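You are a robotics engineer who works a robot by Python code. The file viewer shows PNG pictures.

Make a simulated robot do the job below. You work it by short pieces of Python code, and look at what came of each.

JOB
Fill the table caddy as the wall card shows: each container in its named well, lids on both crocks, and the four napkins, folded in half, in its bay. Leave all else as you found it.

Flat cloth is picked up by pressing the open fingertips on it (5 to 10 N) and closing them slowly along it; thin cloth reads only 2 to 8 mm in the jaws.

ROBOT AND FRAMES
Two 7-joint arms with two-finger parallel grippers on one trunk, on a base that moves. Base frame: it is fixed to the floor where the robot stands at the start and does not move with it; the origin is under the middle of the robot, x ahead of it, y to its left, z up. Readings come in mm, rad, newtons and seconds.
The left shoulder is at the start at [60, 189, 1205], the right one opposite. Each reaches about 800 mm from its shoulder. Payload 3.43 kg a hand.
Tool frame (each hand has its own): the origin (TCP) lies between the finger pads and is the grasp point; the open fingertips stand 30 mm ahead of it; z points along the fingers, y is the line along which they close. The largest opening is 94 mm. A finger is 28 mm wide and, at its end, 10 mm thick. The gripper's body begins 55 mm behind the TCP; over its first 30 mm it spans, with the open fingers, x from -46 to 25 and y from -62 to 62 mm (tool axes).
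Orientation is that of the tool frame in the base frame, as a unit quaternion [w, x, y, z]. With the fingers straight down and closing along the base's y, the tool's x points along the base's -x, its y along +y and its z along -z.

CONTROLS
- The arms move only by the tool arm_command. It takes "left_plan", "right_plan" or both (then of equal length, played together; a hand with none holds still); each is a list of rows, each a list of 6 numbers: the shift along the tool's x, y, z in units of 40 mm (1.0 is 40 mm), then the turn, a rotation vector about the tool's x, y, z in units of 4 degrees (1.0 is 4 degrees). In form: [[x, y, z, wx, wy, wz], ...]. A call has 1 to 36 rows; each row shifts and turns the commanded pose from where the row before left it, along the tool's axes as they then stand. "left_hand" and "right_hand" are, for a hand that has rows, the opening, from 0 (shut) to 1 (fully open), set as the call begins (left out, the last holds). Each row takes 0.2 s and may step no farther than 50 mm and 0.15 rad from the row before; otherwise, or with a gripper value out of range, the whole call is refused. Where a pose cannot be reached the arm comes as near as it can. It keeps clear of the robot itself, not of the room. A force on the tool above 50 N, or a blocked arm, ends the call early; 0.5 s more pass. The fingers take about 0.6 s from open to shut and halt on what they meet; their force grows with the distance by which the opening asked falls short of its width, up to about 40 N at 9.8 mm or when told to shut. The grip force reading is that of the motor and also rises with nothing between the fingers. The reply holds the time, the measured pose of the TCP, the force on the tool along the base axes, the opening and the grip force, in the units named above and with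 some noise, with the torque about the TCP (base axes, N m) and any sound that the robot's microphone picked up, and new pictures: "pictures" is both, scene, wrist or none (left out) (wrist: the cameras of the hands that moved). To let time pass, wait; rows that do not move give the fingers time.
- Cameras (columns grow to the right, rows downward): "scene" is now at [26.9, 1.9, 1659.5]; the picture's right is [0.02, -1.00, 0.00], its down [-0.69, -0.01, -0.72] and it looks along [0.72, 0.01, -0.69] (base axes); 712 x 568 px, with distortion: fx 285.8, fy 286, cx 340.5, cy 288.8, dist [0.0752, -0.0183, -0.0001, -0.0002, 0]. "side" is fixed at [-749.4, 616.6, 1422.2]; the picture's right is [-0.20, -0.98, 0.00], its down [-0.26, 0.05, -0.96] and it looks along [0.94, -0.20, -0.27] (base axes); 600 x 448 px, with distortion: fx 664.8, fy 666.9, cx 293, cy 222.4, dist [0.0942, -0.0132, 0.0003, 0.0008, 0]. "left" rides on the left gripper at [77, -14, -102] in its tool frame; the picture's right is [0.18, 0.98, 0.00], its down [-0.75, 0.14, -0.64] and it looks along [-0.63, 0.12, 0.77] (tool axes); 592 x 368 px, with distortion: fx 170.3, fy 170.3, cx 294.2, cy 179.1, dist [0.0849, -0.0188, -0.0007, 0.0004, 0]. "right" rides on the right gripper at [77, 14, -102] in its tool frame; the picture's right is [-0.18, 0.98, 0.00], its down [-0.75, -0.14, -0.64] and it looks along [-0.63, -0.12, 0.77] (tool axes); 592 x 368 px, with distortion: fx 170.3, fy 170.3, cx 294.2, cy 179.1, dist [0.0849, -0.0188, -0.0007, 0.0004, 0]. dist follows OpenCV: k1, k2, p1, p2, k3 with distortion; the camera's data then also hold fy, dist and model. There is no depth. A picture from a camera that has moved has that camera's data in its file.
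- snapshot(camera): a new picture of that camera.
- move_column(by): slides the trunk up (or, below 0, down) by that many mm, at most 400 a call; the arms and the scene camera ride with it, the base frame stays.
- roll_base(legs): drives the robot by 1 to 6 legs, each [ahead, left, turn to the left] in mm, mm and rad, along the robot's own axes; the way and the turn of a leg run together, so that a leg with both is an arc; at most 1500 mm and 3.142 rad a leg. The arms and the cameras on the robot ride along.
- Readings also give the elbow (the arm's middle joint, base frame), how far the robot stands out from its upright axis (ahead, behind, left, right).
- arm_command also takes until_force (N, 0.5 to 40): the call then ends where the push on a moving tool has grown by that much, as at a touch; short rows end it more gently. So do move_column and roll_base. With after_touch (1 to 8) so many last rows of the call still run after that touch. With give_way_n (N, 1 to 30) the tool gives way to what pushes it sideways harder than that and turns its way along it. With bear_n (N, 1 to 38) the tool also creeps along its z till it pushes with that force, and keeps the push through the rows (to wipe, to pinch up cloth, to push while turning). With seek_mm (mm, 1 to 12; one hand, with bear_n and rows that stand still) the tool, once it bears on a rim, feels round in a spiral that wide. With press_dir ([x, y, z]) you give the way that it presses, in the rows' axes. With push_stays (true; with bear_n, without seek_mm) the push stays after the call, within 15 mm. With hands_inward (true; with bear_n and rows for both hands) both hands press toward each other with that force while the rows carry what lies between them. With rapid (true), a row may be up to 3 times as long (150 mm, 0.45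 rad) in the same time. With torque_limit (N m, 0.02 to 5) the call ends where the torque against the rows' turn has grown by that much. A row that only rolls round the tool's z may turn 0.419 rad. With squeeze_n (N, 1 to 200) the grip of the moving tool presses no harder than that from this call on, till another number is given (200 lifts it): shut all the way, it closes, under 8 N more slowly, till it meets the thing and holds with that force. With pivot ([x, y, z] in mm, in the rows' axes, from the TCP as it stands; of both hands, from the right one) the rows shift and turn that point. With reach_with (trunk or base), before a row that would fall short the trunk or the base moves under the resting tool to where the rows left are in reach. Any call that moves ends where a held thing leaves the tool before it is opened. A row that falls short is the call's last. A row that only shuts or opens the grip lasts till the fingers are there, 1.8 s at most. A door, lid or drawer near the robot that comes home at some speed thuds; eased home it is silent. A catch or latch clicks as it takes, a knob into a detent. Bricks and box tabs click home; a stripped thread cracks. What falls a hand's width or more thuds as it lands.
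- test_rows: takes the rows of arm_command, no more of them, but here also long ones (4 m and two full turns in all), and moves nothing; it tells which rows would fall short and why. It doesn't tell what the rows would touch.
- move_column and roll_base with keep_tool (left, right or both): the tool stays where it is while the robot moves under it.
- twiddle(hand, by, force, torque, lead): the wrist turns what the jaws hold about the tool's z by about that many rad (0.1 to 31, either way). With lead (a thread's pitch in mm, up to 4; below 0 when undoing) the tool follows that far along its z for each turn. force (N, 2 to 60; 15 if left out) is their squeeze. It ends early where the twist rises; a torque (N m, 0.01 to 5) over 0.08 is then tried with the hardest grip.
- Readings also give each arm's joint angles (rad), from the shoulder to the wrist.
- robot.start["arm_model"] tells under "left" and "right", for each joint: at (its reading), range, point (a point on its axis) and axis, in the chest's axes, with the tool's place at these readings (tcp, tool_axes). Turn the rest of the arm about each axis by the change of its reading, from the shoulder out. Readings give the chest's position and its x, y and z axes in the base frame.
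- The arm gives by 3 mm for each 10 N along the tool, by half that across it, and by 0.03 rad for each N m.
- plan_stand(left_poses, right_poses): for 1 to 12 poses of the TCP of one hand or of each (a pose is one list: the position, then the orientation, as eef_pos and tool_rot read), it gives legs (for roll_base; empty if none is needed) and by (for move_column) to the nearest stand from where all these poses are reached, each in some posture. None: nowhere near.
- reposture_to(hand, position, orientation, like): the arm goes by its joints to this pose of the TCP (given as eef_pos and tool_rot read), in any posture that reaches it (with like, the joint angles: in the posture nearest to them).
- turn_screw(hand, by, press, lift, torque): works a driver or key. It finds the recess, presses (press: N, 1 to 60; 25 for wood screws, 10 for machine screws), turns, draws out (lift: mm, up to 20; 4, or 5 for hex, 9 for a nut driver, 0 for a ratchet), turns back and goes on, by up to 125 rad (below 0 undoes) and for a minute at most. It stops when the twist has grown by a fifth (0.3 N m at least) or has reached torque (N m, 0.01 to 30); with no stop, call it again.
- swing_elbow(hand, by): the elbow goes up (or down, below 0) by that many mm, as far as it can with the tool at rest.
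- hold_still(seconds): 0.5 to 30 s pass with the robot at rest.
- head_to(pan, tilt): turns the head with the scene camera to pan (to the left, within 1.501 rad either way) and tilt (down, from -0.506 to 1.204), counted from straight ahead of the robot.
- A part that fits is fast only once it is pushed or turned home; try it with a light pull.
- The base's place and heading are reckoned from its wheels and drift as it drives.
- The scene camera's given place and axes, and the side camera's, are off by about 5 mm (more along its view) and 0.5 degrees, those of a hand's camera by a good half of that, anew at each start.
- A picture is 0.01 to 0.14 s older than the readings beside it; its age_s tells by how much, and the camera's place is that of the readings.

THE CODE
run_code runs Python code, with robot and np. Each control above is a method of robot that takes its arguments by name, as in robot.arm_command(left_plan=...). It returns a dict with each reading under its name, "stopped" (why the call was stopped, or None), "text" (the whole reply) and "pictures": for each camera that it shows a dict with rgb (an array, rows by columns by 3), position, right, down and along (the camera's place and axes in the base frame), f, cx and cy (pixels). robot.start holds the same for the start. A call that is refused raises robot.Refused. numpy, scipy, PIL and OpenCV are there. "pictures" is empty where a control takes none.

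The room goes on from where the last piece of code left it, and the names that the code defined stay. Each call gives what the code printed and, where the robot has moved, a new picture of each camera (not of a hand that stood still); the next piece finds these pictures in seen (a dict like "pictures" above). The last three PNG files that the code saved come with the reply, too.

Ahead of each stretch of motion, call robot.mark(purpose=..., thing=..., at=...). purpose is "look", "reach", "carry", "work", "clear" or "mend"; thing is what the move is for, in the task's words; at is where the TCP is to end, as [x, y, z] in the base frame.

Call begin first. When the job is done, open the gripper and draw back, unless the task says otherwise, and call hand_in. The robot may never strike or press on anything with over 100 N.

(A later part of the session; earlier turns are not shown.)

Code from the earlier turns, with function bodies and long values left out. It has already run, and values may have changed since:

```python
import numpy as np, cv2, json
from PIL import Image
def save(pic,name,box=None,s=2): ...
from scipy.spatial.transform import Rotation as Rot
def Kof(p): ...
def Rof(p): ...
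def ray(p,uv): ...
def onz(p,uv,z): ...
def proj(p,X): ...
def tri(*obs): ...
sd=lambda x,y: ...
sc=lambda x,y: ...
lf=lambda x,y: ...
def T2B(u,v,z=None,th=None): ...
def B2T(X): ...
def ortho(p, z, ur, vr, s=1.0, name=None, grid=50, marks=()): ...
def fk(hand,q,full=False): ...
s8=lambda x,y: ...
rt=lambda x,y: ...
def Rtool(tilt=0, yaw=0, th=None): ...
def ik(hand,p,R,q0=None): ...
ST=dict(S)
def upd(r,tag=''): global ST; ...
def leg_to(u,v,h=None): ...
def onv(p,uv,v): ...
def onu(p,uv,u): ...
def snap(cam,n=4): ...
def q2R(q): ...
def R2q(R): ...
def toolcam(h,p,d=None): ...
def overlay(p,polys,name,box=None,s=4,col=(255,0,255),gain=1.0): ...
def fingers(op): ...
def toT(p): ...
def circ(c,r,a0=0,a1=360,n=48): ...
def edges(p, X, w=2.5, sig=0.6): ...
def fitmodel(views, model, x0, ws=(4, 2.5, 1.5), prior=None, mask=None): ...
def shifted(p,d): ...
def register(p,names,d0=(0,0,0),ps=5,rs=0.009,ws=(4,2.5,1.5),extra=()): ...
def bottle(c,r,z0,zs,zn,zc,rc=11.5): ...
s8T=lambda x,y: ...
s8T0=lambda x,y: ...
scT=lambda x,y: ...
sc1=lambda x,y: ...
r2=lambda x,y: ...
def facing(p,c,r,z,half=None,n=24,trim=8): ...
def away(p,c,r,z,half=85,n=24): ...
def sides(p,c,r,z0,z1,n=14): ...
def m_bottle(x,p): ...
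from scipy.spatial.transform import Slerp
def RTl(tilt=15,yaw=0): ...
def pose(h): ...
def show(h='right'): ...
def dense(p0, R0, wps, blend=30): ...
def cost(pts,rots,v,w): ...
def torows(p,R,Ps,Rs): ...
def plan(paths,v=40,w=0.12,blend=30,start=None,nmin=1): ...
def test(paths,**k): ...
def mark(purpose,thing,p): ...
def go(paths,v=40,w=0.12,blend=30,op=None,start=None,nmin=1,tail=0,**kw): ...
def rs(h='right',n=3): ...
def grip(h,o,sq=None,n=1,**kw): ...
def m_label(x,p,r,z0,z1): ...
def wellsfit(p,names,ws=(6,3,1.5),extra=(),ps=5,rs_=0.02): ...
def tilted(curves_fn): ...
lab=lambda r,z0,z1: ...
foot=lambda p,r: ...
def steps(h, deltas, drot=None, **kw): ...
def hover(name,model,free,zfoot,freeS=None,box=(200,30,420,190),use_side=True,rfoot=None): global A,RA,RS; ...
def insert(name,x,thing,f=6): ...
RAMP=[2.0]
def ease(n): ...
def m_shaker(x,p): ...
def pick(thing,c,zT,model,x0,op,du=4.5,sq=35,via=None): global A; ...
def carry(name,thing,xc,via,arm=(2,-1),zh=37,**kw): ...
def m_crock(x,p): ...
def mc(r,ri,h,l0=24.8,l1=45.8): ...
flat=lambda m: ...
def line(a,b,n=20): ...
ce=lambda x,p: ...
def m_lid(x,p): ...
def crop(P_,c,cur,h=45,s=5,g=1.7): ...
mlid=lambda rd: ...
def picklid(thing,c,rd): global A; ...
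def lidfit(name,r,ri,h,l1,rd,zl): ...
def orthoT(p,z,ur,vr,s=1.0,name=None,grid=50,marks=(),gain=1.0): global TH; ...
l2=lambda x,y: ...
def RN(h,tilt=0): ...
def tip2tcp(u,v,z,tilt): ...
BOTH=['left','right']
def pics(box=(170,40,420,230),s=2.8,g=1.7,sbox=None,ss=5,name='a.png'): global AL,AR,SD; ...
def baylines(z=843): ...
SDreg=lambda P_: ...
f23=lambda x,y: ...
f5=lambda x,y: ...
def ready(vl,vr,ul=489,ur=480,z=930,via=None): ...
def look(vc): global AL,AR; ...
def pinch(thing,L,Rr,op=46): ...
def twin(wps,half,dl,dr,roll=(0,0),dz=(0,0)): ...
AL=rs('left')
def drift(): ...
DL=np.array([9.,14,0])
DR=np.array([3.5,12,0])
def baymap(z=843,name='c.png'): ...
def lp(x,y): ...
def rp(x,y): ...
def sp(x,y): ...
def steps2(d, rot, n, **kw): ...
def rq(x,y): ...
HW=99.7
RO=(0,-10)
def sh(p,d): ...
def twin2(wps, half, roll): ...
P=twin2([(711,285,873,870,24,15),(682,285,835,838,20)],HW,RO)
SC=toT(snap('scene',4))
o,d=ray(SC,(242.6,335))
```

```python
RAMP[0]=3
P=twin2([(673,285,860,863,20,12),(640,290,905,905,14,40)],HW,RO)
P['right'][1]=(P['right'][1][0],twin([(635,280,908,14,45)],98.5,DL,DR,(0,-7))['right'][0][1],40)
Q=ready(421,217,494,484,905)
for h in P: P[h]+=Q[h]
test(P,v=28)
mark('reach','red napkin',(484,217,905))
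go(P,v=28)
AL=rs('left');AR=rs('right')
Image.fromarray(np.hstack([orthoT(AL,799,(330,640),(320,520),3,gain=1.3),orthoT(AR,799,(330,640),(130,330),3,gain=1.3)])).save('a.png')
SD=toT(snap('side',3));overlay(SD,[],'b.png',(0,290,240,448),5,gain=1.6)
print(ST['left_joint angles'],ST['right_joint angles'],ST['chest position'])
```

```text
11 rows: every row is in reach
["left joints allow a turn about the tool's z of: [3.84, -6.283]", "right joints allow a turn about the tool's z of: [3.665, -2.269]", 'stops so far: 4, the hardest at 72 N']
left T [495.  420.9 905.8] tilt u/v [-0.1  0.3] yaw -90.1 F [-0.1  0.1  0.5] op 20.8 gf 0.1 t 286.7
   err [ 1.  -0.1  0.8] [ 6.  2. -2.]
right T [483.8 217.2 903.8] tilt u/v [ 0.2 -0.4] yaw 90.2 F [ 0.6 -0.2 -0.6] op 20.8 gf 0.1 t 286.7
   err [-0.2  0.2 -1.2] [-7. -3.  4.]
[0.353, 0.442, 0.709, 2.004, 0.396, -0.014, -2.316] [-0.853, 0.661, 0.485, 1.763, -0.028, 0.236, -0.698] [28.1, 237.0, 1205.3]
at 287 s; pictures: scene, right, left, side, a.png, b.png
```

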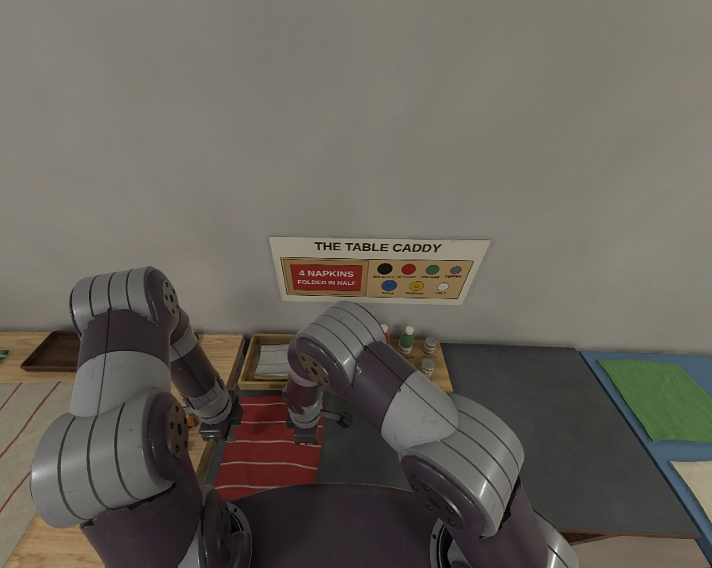

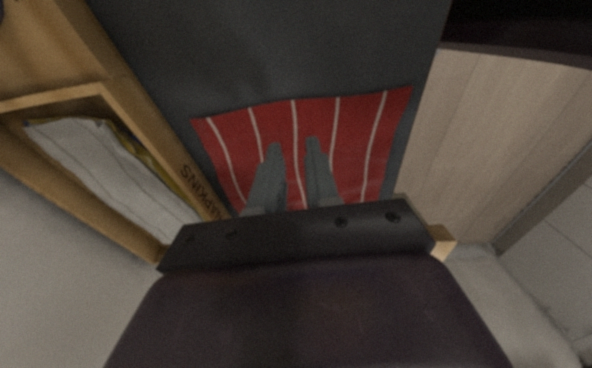

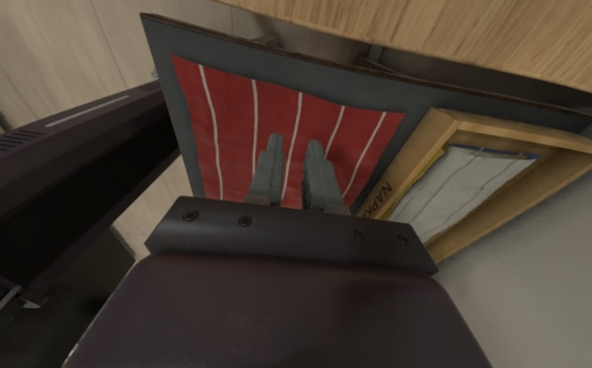

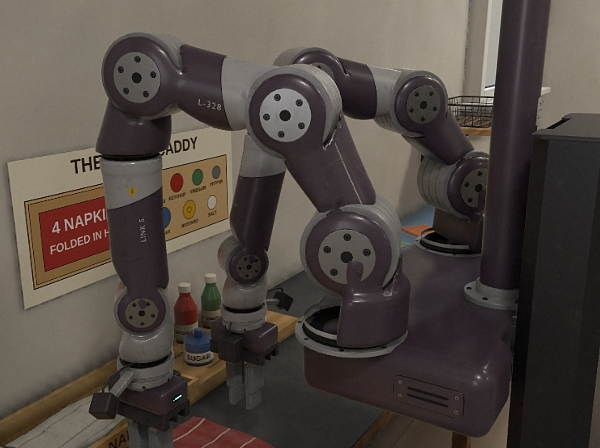

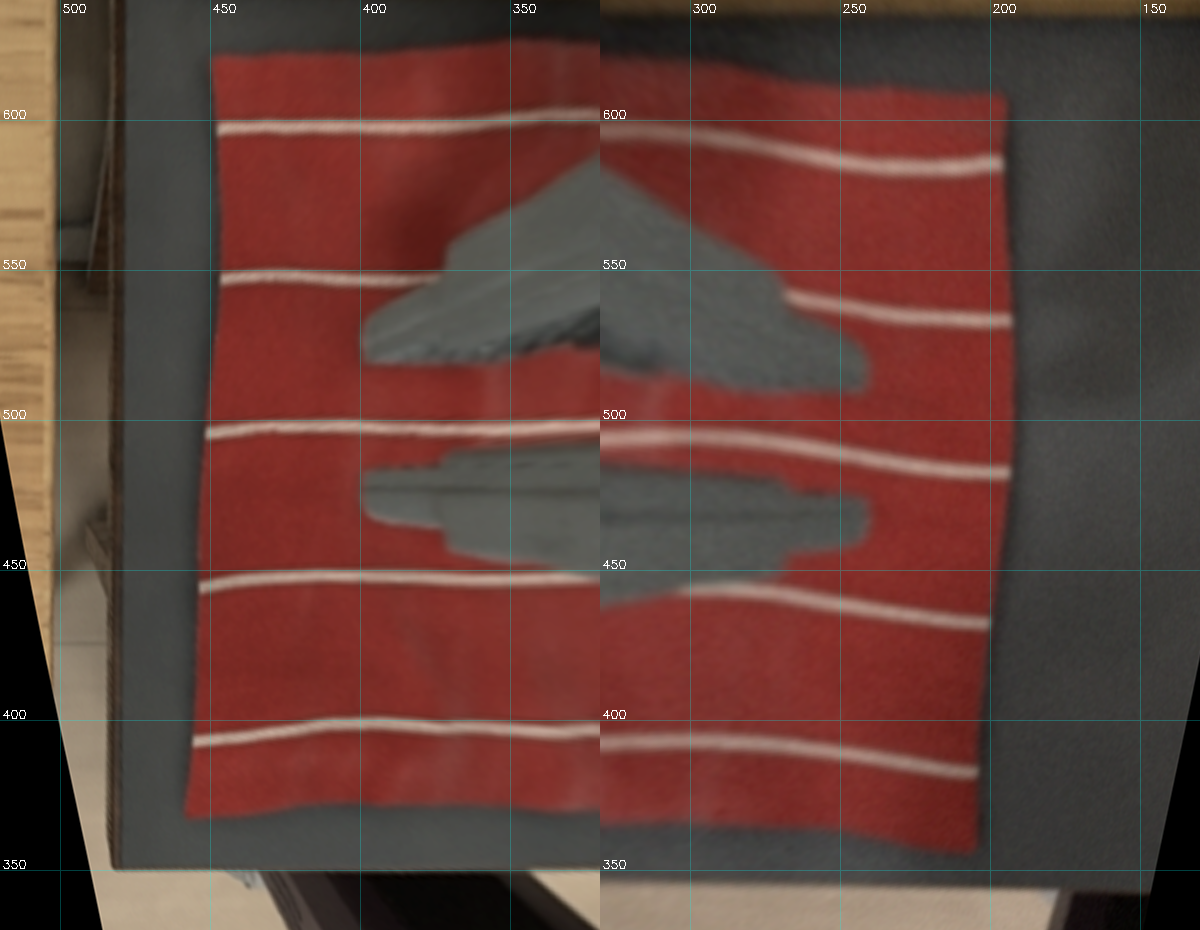

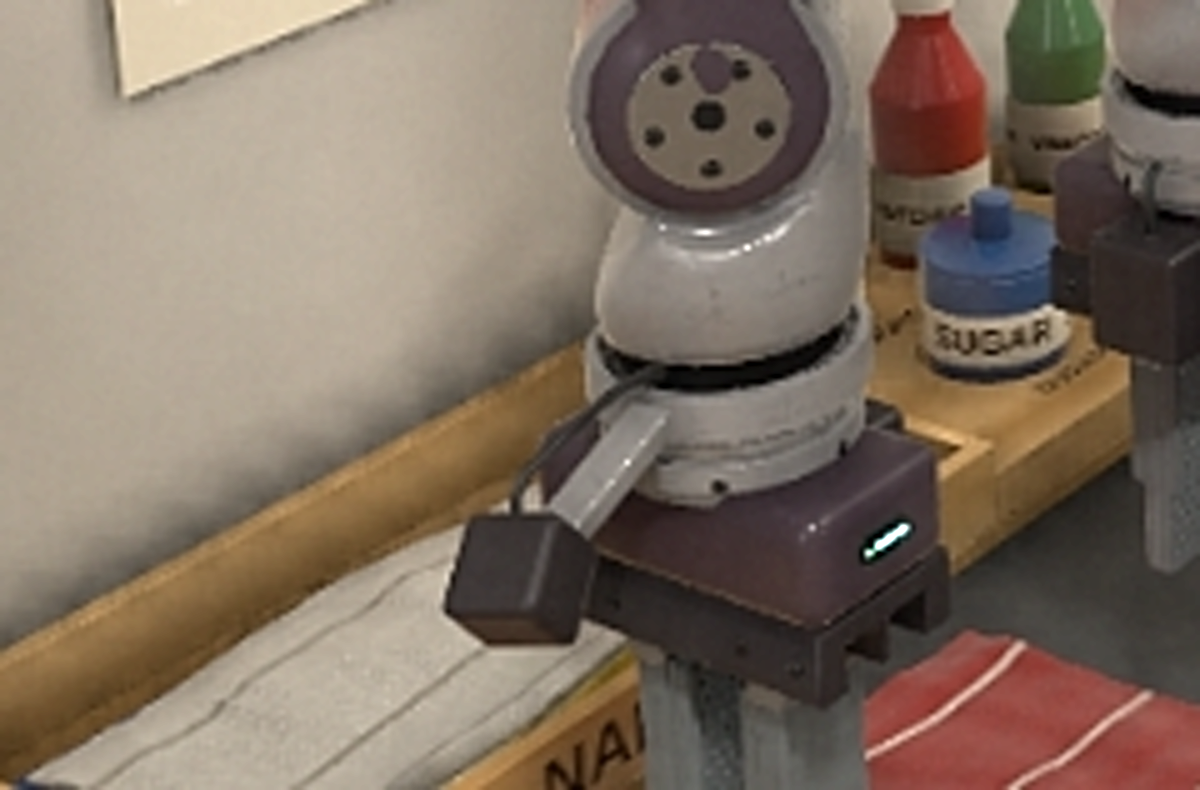

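```python
L=(497,427.5)
mark('reach','red napkin',(*L,829))
go({'left':[((*L,832.3),RN('left'))],'right':[((481,221,846),RN('right'))]},v=22,op={'left':46,'right':52})
assert not ST['stopped']
mark('work','red napkin',(*L,828))
d={'left':np.r_[np.array(L)-pose('left')[0][:2],0]}
rot={h:Rot.from_matrix(RN(h)@pose(h)[1].T).as_rotvec()*0.8 for h in d}
r=steps2(d,rot,5,bear_n=6)
if not r['stopped'] and max(ST['left_ft_force'][2],ST['left_mean force'][2])>2.5:
    r=steps('left',[(0,0,0)]*3,bear_n=6,left_hand=0,squeeze_n=7.5)
pics()
```

```text
["left joints allow a turn about the tool's z of: [3.84, -6.283]", "right joints allow a turn about the tool's z of: [3.665, -2.269]", 'stops so far: 4, the hardest at 72 N']
left T [496.1 427.8 831.6] tilt u/v [ 0.1 -0.5] yaw -90.0 F [-0.1  0.1  0.3] op 45.8 gf 0.2 t 288.4
   err [-0.9  0.3 -0.7] [-8. -1.  0.]
right T [480.6 220.5 845.8] tilt u/v [-0.1 -0.1] yaw 89.8 F [ 0.3 -0.3 -0.5] op 51.8 gf 0.1 t 288.4
   err [-0.4 -0.5 -0.2] [-3.  1. -4.]
stopped: None
left T [497.4 427.3 828.9] tilt u/v [0.2 0.2] yaw -90.1 F [-0.4  0.6  4.5] op 45.8 gf 0.1 t 289.8
   mean [-0.77, -0.1, 4.96]
stopped: None
['stops so far: 4, the hardest at 72 N']
left T [497.7 427.2 828.8] tilt u/v [0.3 0.4] yaw -90.0 F [0.9 0.  6.9] op 2.2 gf 9.1 t 293.8
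   moved [ 0.3 -0.1 -0.1]
at 294 s; pictures: scene, right, left, side, a.png
```

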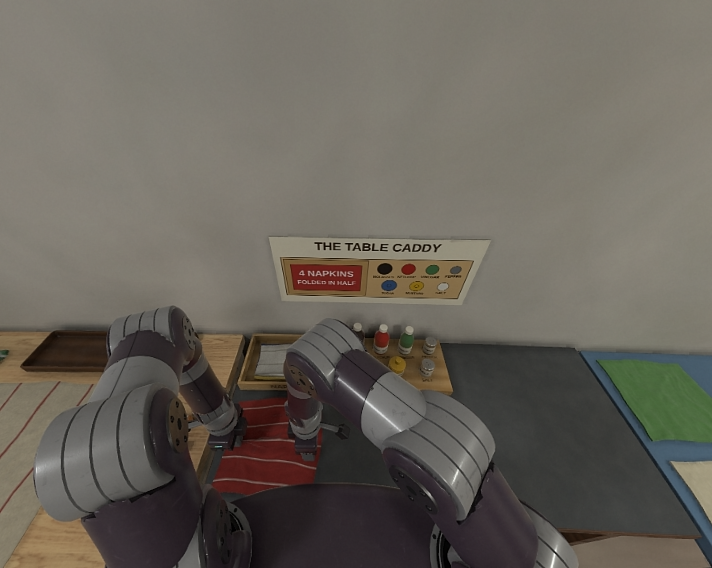

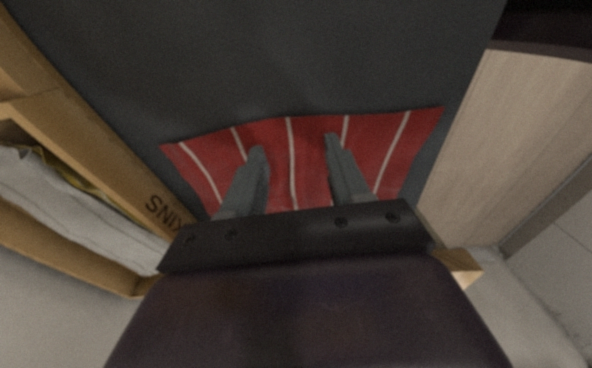

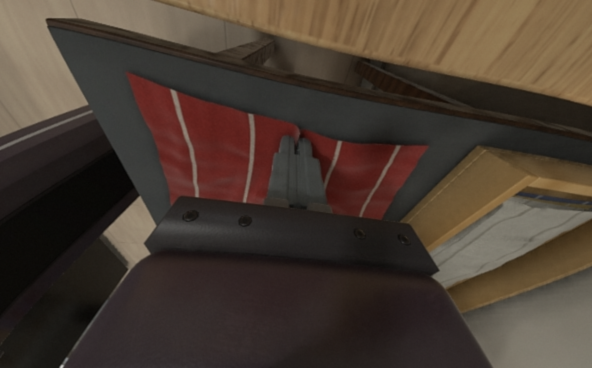

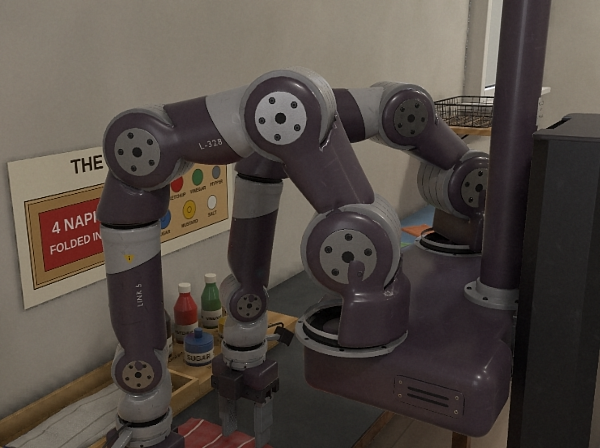

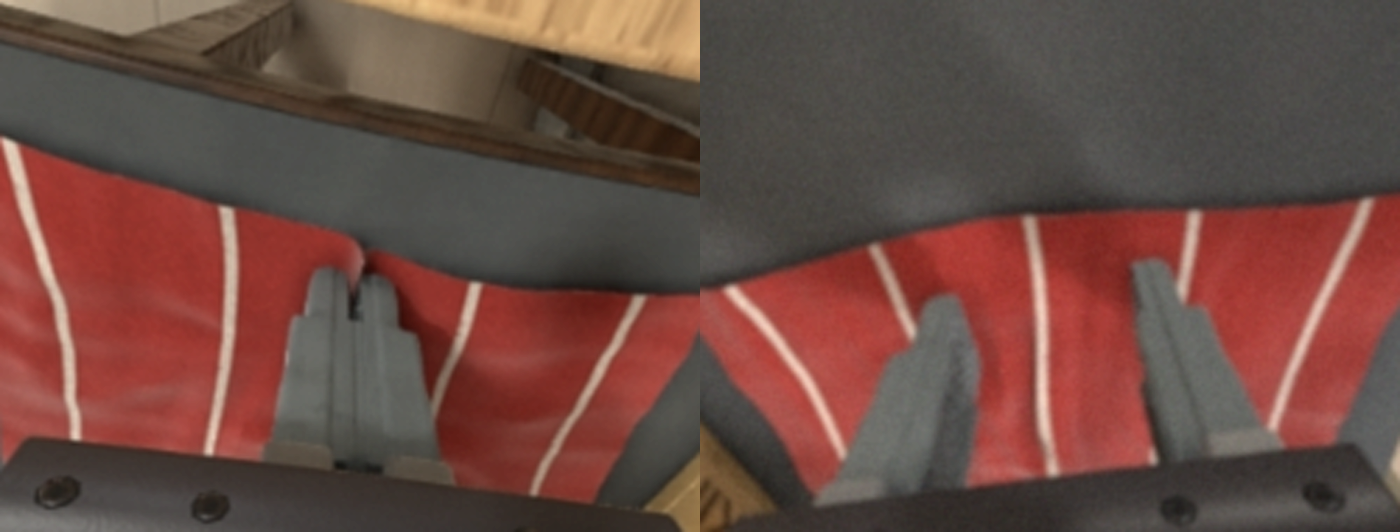

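```python
mark('work','red napkin',(497,418,890))
go({'left':[((497.5,426,846),RN('left'),10),((496,418,890),RN('left'))]},v=16,op={'left':0},squeeze_n=30)
pics()
Image.fromarray(orthoT(AR,802,(330,640),(140,360),3,gain=1.3)).save('b.png')
```

```text
["left joints allow a turn about the tool's z of: [3.84, -6.283]", 'stops so far: 4, the hardest at 72 N']
left T [496.  418.6 888.4] tilt u/v [-0.4 -0. ] yaw -90.1 F [-0.3 -0.1  0.3] op 1.9 gf 40.2 t 296.2
   err [-0.   0.6 -1.6] [-0.  6. -2.]
at 296 s; pictures: scene, left, side, a.png, b.png
```

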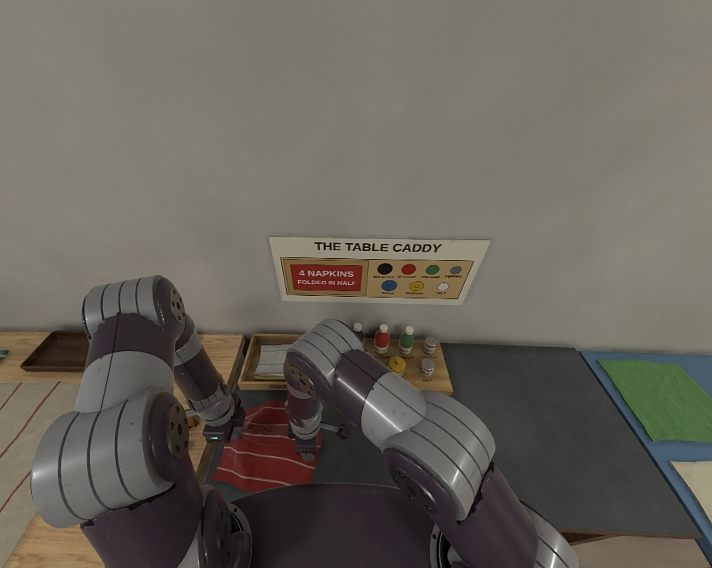

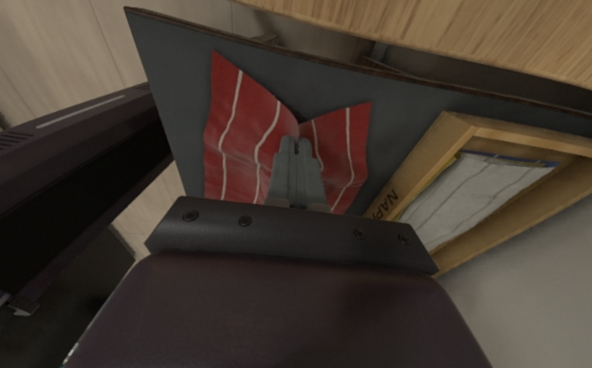

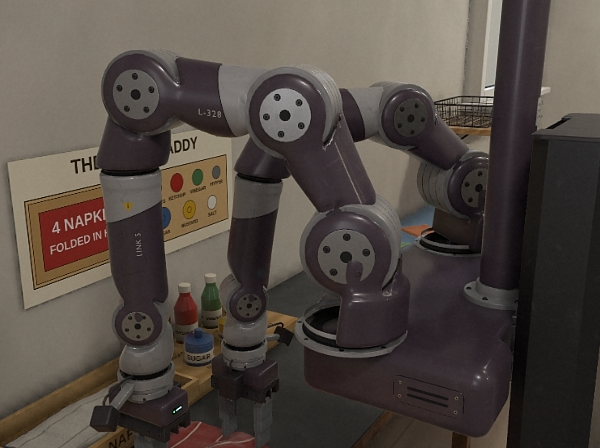

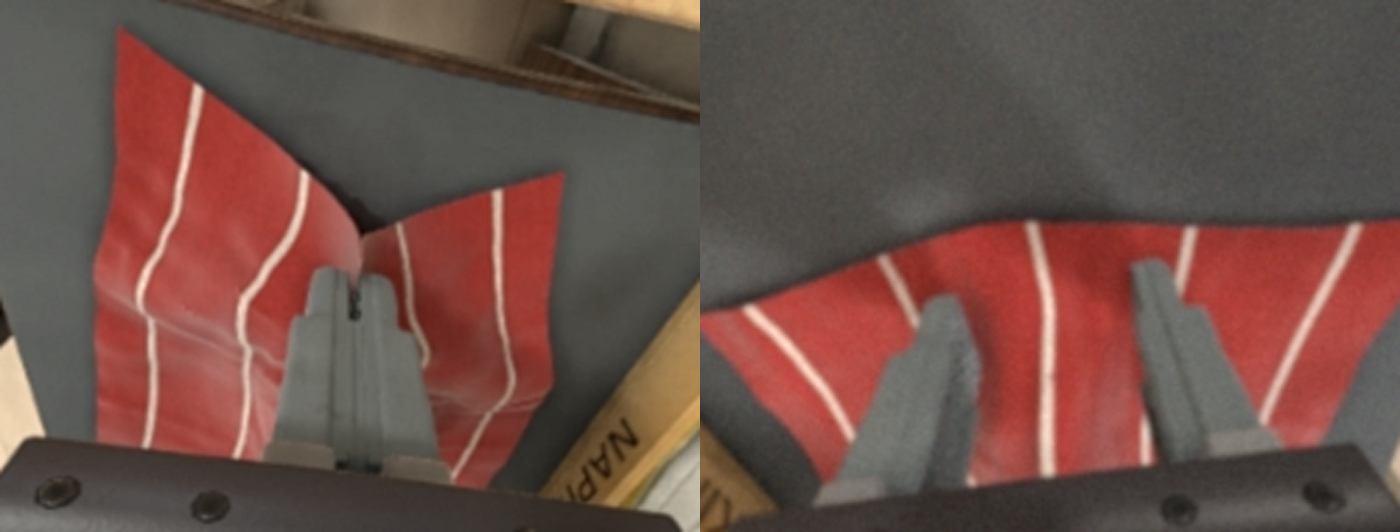

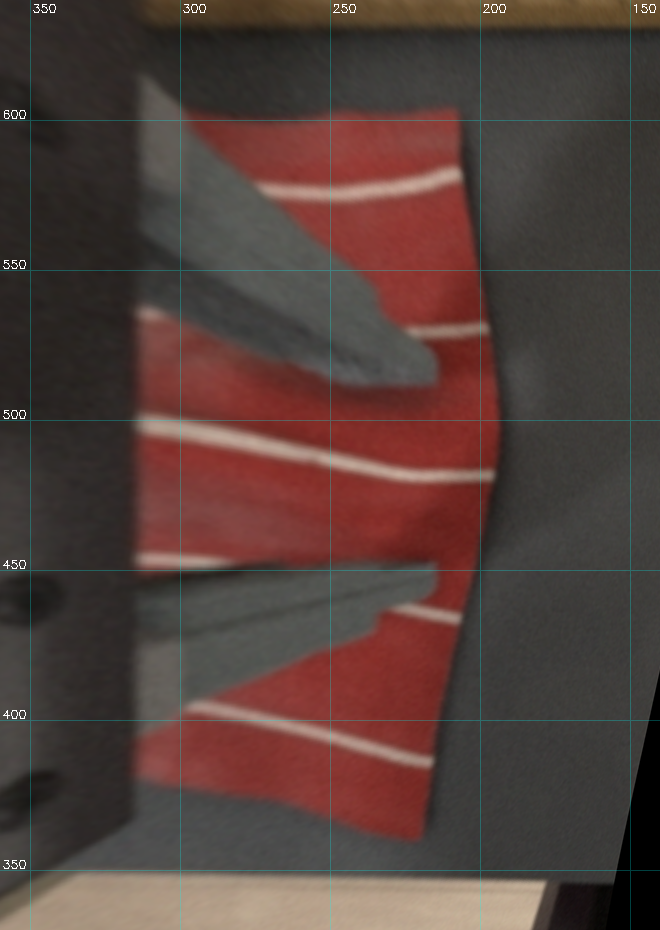

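```python
RW=Rot.from_euler('z',np.radians(-4.5)).as_matrix()@RN('right')
mark('reach','red napkin',(482.5,223,829.5))
go({'right':[((482.3,223,831.8),RW)]},v=10)
assert not ST['stopped']
r=steps('right',[(0,0,-0.6)]*8,until_force=2.5)
pics()
```

```text
["right joints allow a turn about the tool's z of: [3.665, -2.269]", 'stops so far: 4, the hardest at 72 N']
right T [482.1 223.2 831.8] tilt u/v [0.1 0. ] yaw 85.5 F [ 0.1 -0.2 -0.4] op 51.8 gf 0.0 t 297.5
   err [-0.2  0.2  0. ] [ 1. -2.  1.]
stopped: stopped in row 8 (right hand): the force on the tool changed by as much as was asked; the commanded pose now lies on the row's line, as far along as the tool got
['stops so far: 4, the hardest at 72 N', "stopped in row 8 (right hand): the force on the tool changed by as much as was asked; the commanded pose now lies on the row's line, as far along as the tool got"]
right T [482. 223. 829.] tilt u/v [0.1 0. ] yaw 85.5 F [ 0.2 -0.1  0. ] op 51.8 gf 0.0 t 299.6
   moved [-0.1 -0.2 -2.8]
at 300 s; pictures: scene, right, side, a.png
```

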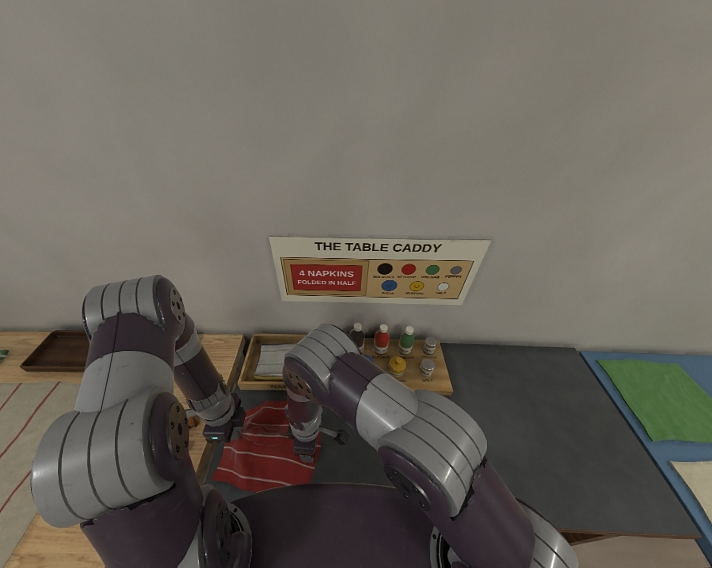

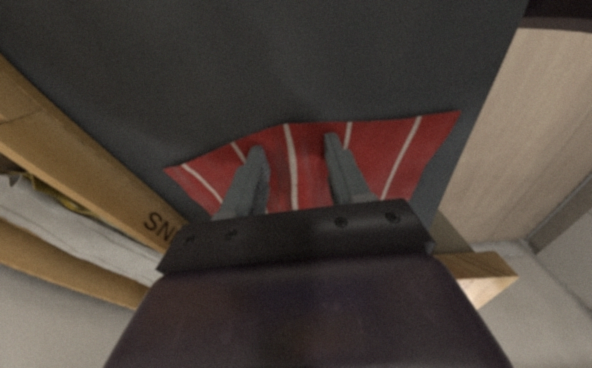

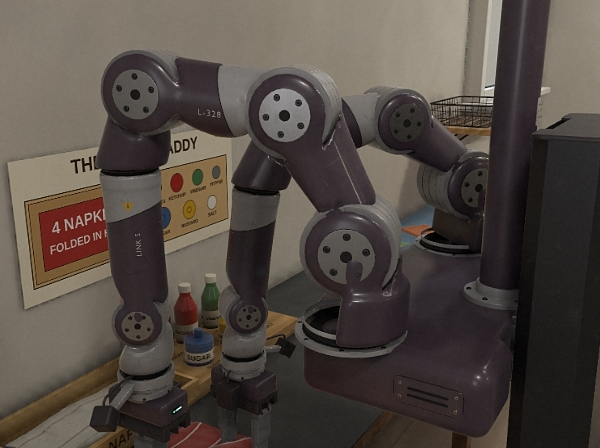

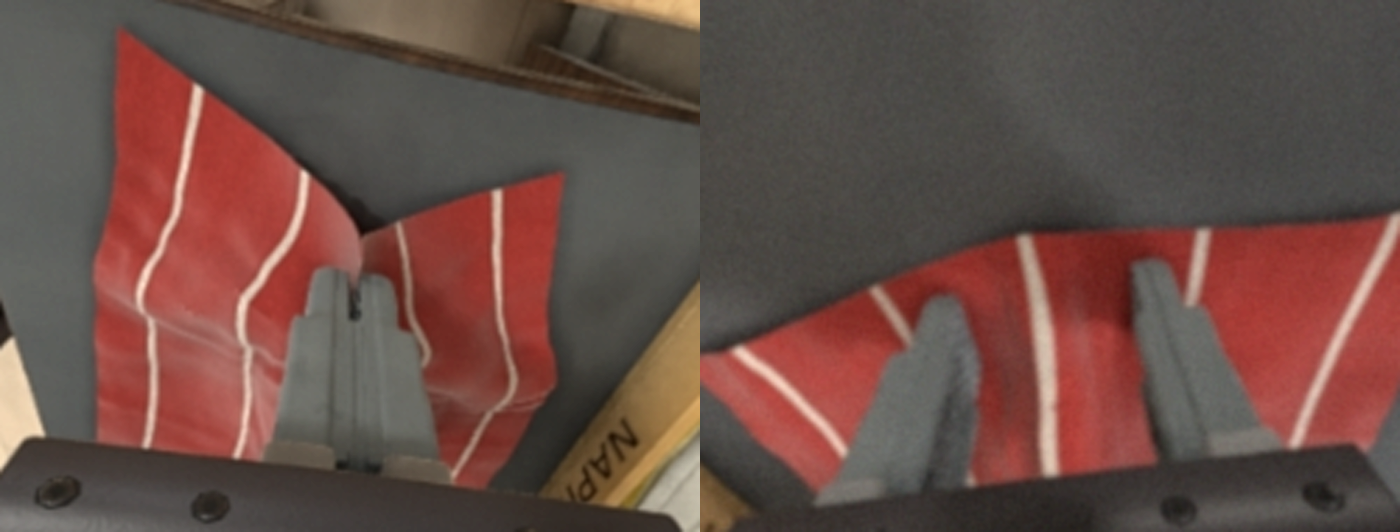

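```python
mark('work','red napkin',(482,223,828.6))
r=steps('right',[(0,0,-1.0),(0,0,0)])
if not r['stopped']:
    r=steps('right',[(0,0,0)]*2,right_hand=0,squeeze_n=7.5)
pics()
```

```text
stopped: None
['stops so far: 4, the hardest at 72 N']
right T [481.8 223.3 828.7] tilt u/v [0.1 0. ] yaw 85.6 F [ 0.8 -1.4  1.8] op 51.8 gf 0.1 t 300.1
   moved [-0.2  0.4 -0.3]
stopped: None
['stops so far: 4, the hardest at 72 N']
right T [482.3 223.3 828.7] tilt u/v [-0.   0.5] yaw 85.5 F [ 0.6 -0.2  2.6] op 2.2 gf 16.3 t 303.9
   moved [ 0.5 -0.1  0. ]
at 304 s; pictures: scene, right, side, a.png
```

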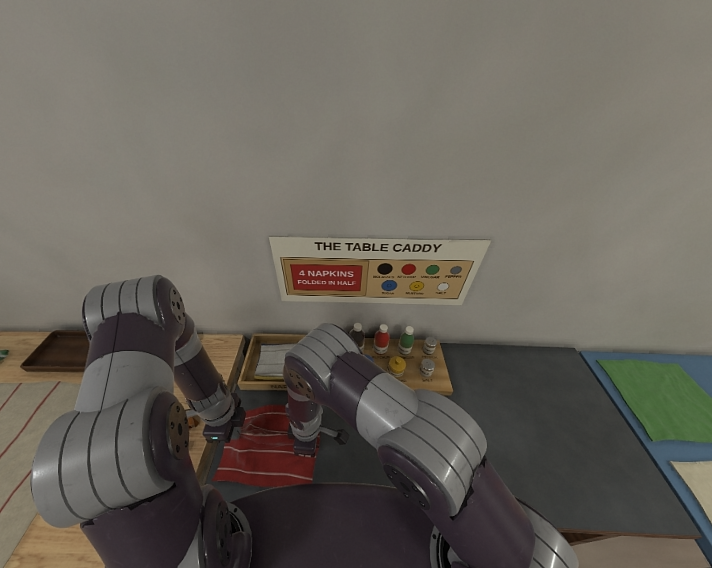

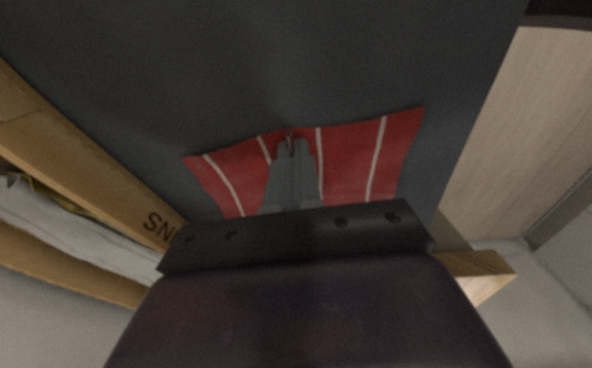

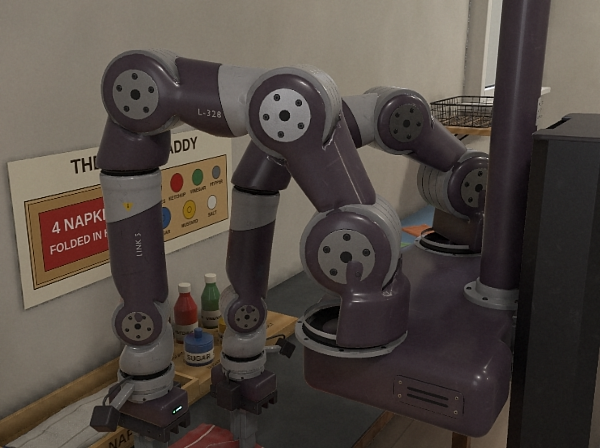

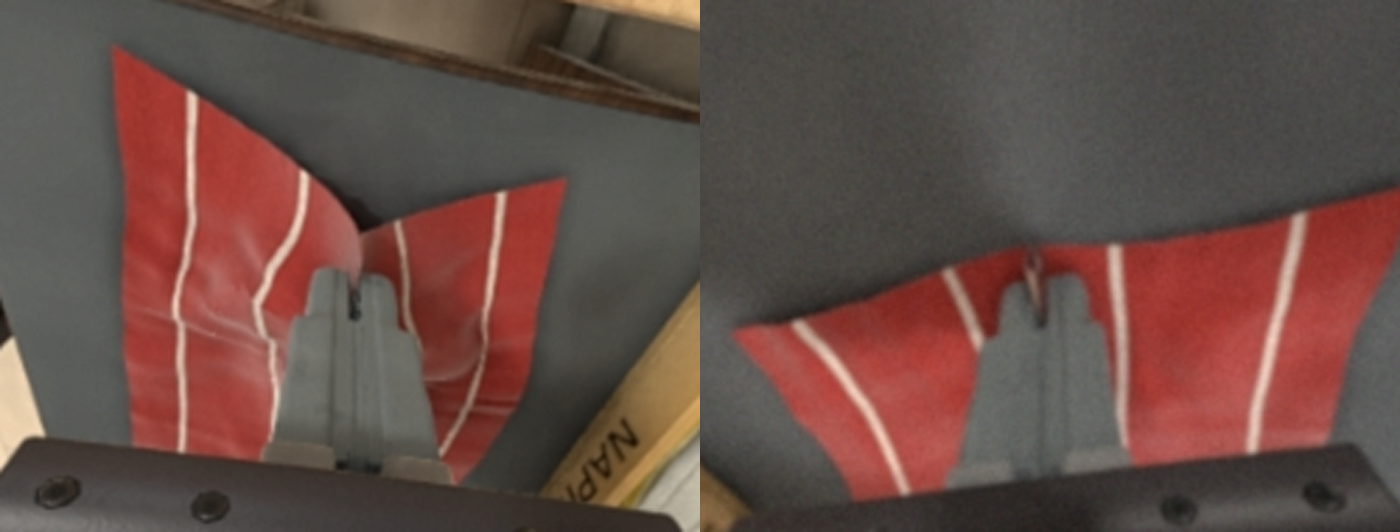

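```python
HW=100.7;RO=(0,-8)
RAMP[0]=3
P=twin([(492,312,950,0,45),(570,288,990,9,60),(776,285,988,30,25),(786,285,955,32)],HW,DL,DR,RO)
rows,fin=plan(P,v=24)
tl=fin['left'][0]+30*fin['left'][1][:,:,2];tr=fin['right'][0]+30*fin['right'][1][:,:,2]
for a,b in zip(tl,tr): print(a.round(),b.round(),round(np.linalg.norm(a-b),1))
```

```text
[496. 419. 864.] [483. 223. 805.] 204.7
[497. 420. 876.] [484. 223. 819.] 205.2
[498. 422. 894.] [486. 223. 840.] 206.0
[499. 423. 914.] [488. 223. 863.] 206.7
[504. 424. 934.] [490. 223. 887.] 206.3
[515. 422. 951.] [492. 223. 910.] 203.8
[531. 418. 964.] [498. 222. 932.] 200.9
[549. 412. 974.] [510. 218. 952.] 198.9
[568. 408. 981.] [529. 213. 967.] 199.1
[588. 404. 986.] [550. 207. 977.] 201.3
[609. 403. 989.] [573. 203. 984.] 203.5
[631. 402. 989.] [597. 200. 988.] 205.1
[652. 402. 989.] [621. 199. 989.] 205.3
[673. 401. 989.] [646. 198. 989.] 204.9
[694. 401. 988.] [670. 198. 989.] 204.6
[715. 401. 988.] [694. 198. 988.] 204.3
[737. 400. 988.] [719. 197. 988.] 204.0
[758. 400. 988.] [743. 197. 988.] 203.8
[778. 400. 986.] [767. 196. 987.] 203.6
[790. 400. 972.] [784. 196. 974.] 203.5
[793. 400. 960.] [788. 196. 961.] 203.5
[795. 400. 955.] [790. 196. 955.] 203.5
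at 304 s; pictures: none, as the robot has not moved
```

```python
def tips(h): p,R=pose(h);return p+30*R[:,2]
def sync(wps,half,roll,v=24,lev=90):
    t0={h:tips(h)-d for h,d in(('left',DL),('right',DR))};c0=(t0['left']+t0['right'])/2
    Ry=lambda a:Rot.from_euler('y',-np.radians(a)).as_matrix()
    pts,rots=dense(c0,np.eye(3),[(np.array(w[:3],float),Ry(w[3]))+tuple(w[4:]) for w in wps],30)
    c=cost(pts,rots,v,0.12);n=1
    while ease(n)[1]<c[-1]: n+=1
    tt=np.clip(ease(n)[0]*c[-1],0,c[-1]);C=np.stack([np.interp(tt,c,pts[:,k]) for k in range(3)],1);Q=Slerp(c,rots)(tt).as_matrix()
    s=np.clip(tt*v/lev,0,1);s=s*s*(3-2*s);out={};T={}
    o0=t0['left']-c0;o1=np.array([0,half,0.])
    O=np.array([(1-k)*o0+k*o1 for k in s]);O*=(((1-s)*np.linalg.norm(o0)+s*half)/np.linalg.norm(O,axis=1))[:,None]
    for i,(h,sg,d) in enumerate((('left',1,DL),('right',-1,DR))):
        p,R=pose(h);R1=Rot.from_euler('x',np.radians(roll[i])).as_matrix()@RN(h)
        Rb=Slerp([0,1],Rot.from_matrix([R,R1]))(s).as_matrix();Rs=Q@Rb
        T[h]=C+sg*O+d;Ps=T[h]-30*Rs[:,:,2];out[h+'_plan']=torows(p,R,Ps,Rs)
    return out,T
rows,T=sync([(488,310,950,0,45),(570,288,990,9,60),(776,285,988,30,25),(786,285,955,32)],HW,RO,v=22,lev=115)
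for a,b in zip(T['left'],T['right']): print(a.round(),b.round(),round(np.linalg.norm(a-b),1))
for k in rows: rows[k]+=[[0.]*6]*2
txt=robot.test_rows(**rows)['text'];print(txt)
assert 'every row' in txt
mark('carry','red napkin',(774,202,980))
r=upd(robot.arm_command(**rows,right_hand=0,left_hand=0,squeeze_n=30),'go');print(r['stopped']);show('left');show('right')
pics(box=(140,20,450,230),s=2.3,sbox=(0,290,240,448),ss=5)
```

```text
[496. 419. 864.] [483. 224. 805.] 204.5
[496. 419. 875.] [483. 223. 819.] 204.4
[496. 421. 889.] [485. 222. 845.] 204.2
[496. 423. 903.] [487. 221. 874.] 204.0
[496. 424. 916.] [489. 221. 904.] 203.7
[500. 423. 932.] [494. 220. 930.] 203.5
[510. 421. 949.] [505. 218. 949.] 203.5
[526. 417. 963.] [520. 214. 963.] 203.5
[544. 412. 973.] [539. 209. 973.] 203.5
[564. 408. 980.] [558. 204. 980.] 203.5
[584. 405. 986.] [579. 201. 986.] 203.5
[605. 403. 989.] [600. 199. 989.] 203.5
[627. 402. 990.] [621. 199. 990.] 203.5
[648. 402. 989.] [643. 198. 989.] 203.5
[670. 401. 989.] [664. 198. 989.] 203.5
[691. 401. 989.] [685. 198. 989.] 203.5
[712. 401. 989.] [707. 197. 989.] 203.5
[734. 400. 988.] [728. 197. 988.] 203.5
[755. 400. 988.] [750. 197. 988.] 203.5
[776. 400. 987.] [771. 196. 987.] 203.5
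[790. 400. 973.] [784. 196. 973.] 203.5
[793. 400. 960.] [788. 196. 960.] 203.5
[795. 400. 955.] [790. 196. 955.] 203.5
every row is in reach
None
left T [779.2 400.5 980.5] tilt u/v [31.8 -0. ] yaw -89.9 F [ 0.3 -1.1  0.6] op 1.9 gf 40.0 t 309.1
right T [772.6 201.6 980.1] tilt u/v [32.1 -9.4] yaw 90.2 F [0.4 0.3 0. ] op 2.2 gf 40.1 t 309.1
at 310 s; pictures: scene, right, left, side, a.png, b.png
```

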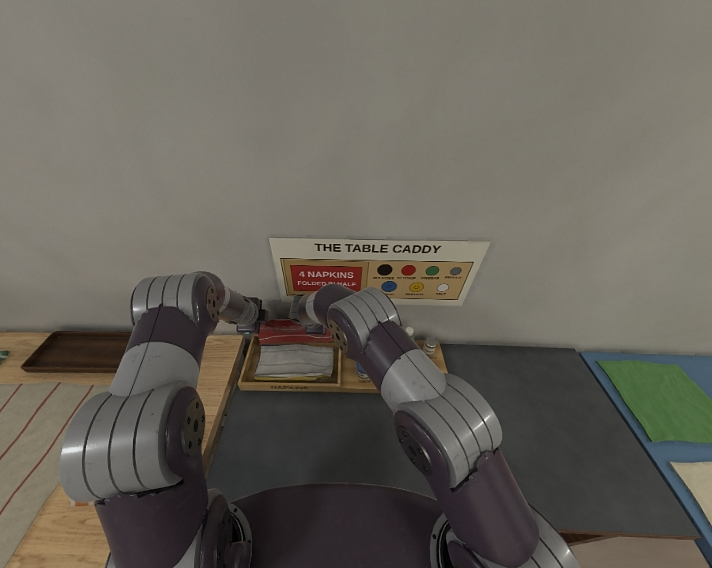

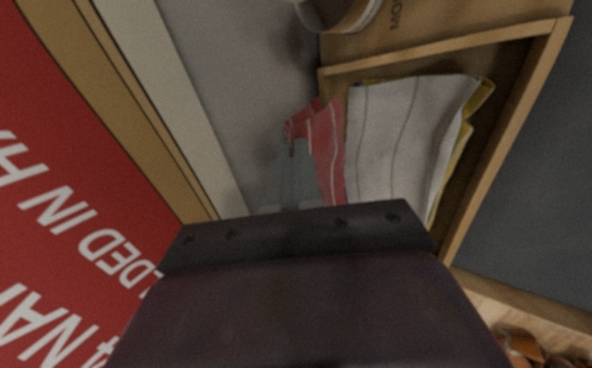

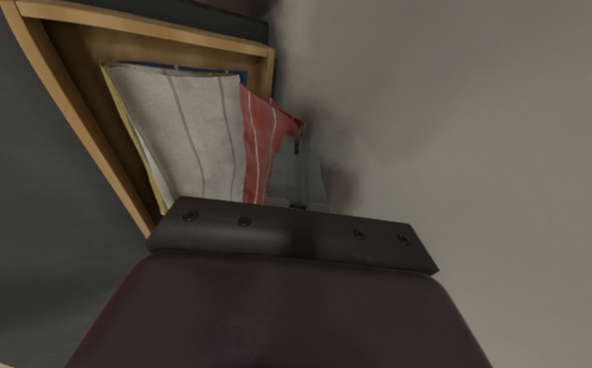

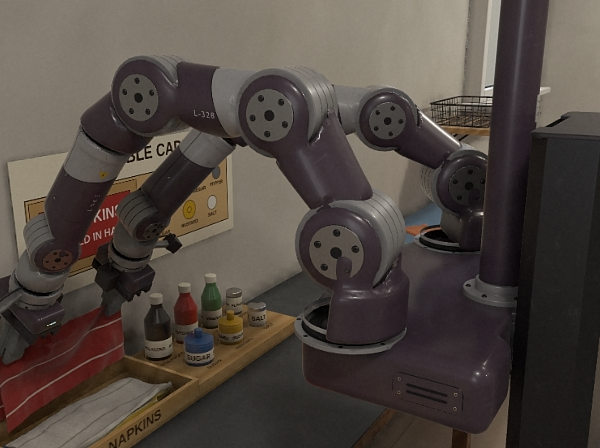

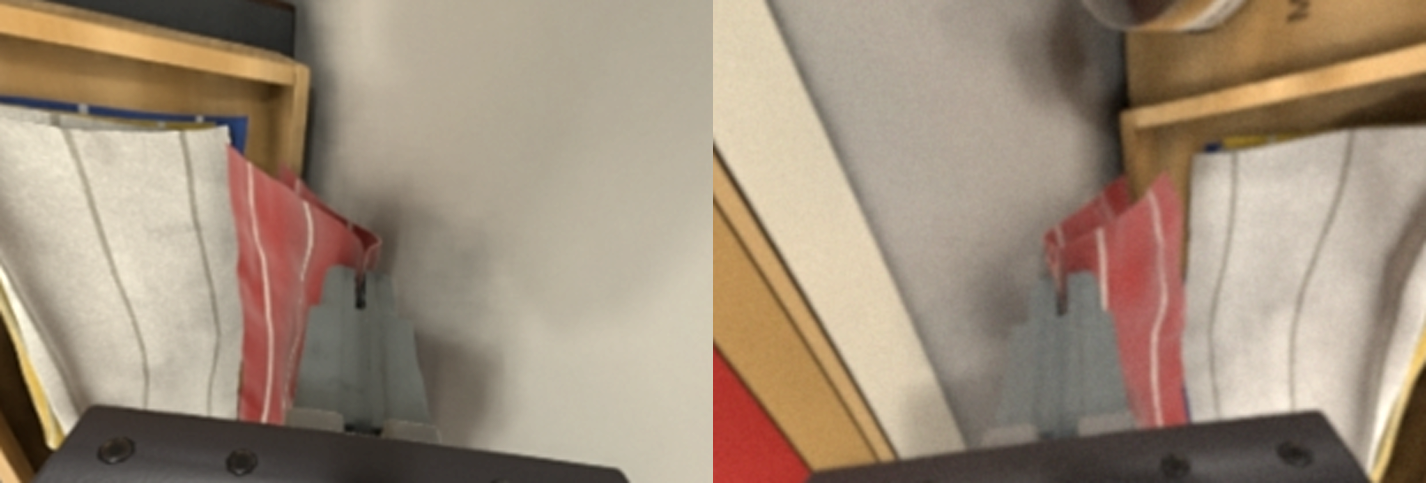

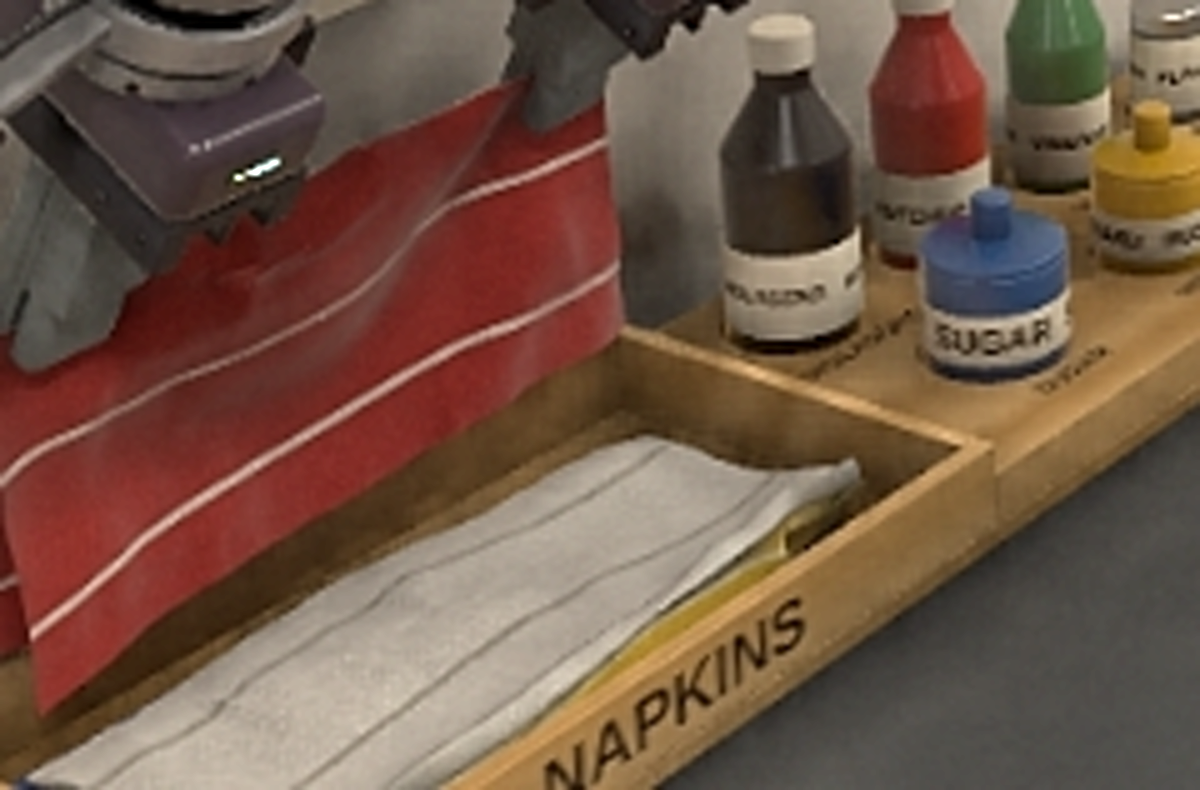

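```python
WL=sh(AL,DL);WR=sh(AR,DR)
print('L near',tri((WL,lp(230,143)),(SD,sp(41,716))))
print('R near',tri((WR,rp(1166,168)),(SD,sp(620,336))))
for z in (840,850): print(z,'L near',onz(WL,lp(230,143),z),'L far',onz(WL,lp(283,168),z),'R near',onz(WR,rp(1166,168),z),'R far',onz(WR,rp(1123,176),z))
print('white R front tip',tri((WR,(481,81)),(SD,sp(857,461))))
print('white R back',tri((WR,rp(1195,154)),(SD,sp(640,435))))
a=orthoT(WL,820,(600,850),(270,470),3,gain=1.4);b=orthoT(WR,820,(600,850),(100,320),3,gain=1.4)
Image.fromarray(np.hstack([a,b])).save('c.png')
```

```text
L near (array([781.7, 412. , 835.7]), [4.8, 4.8])
R near (array([793.6, 161.6, 845.8]), [5.7, 5.7])
840 L near [777.8 409.  840. ] L far [806.8 399.  840. ] R near [790.9 159.1 840. ] R far [816.9 160.3 840. ]
850 L near [774.4 411.5 850. ] L far [802.1 401.9 850. ] R near [786.8 157.7 850. ] R far [811.6 158.9 850. ]
white R front tip (array([670.9, 169.8, 835.6]), [5.2, 5.2])
white R back (array([789.8, 160.8, 807. ]), [3.7, 3.7])
at 310 s; pictures: c.png
```

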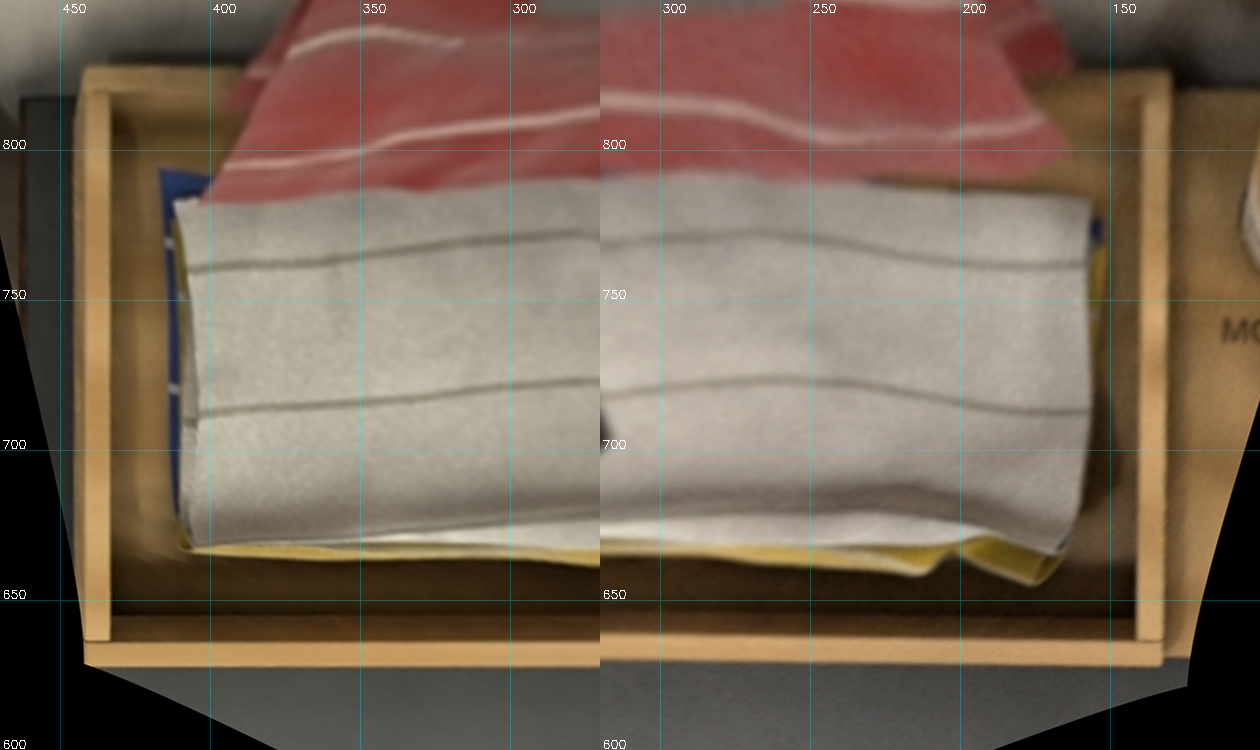

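```python
RAMP[0]=2
W=[(774,285,950,947,32,5),(775,285,940,932,32,6),(795,285,931,918,32,4),(772,285,926,915,31,12),(744,285,912,904,28)]
P=twin2(W,HW,RO)
rows,fin=plan(P,v=9)
tl=fin['left'][0]+30*fin['left'][1][:,:,2]-DL;tr=fin['right'][0]+30*fin['right'][1][:,:,2]-DR
for a,b in zip(tl,tr): print(a.round(),b.round())
print(robot.test_rows(**rows)['text'])
```

```text
[783. 386. 954.] [782. 185. 953.]
[777. 386. 951.] [777. 185. 949.]
[775. 386. 944.] [774. 184. 940.]
[779. 386. 938.] [776. 184. 932.]
[787. 386. 935.] [783. 184. 926.]
[793. 386. 931.] [790. 184. 921.]
[784. 386. 929.] [789. 184. 917.]
[776. 386. 927.] [780. 184. 916.]
[769. 386. 924.] [772. 184. 914.]
[761. 386. 920.] [763. 184. 911.]
[753. 386. 917.] [754. 184. 908.]
[747. 386. 913.] [747. 184. 905.]
[744. 386. 912.] [744. 184. 904.]
every row is in reach
at 310 s; pictures: scene, side
```

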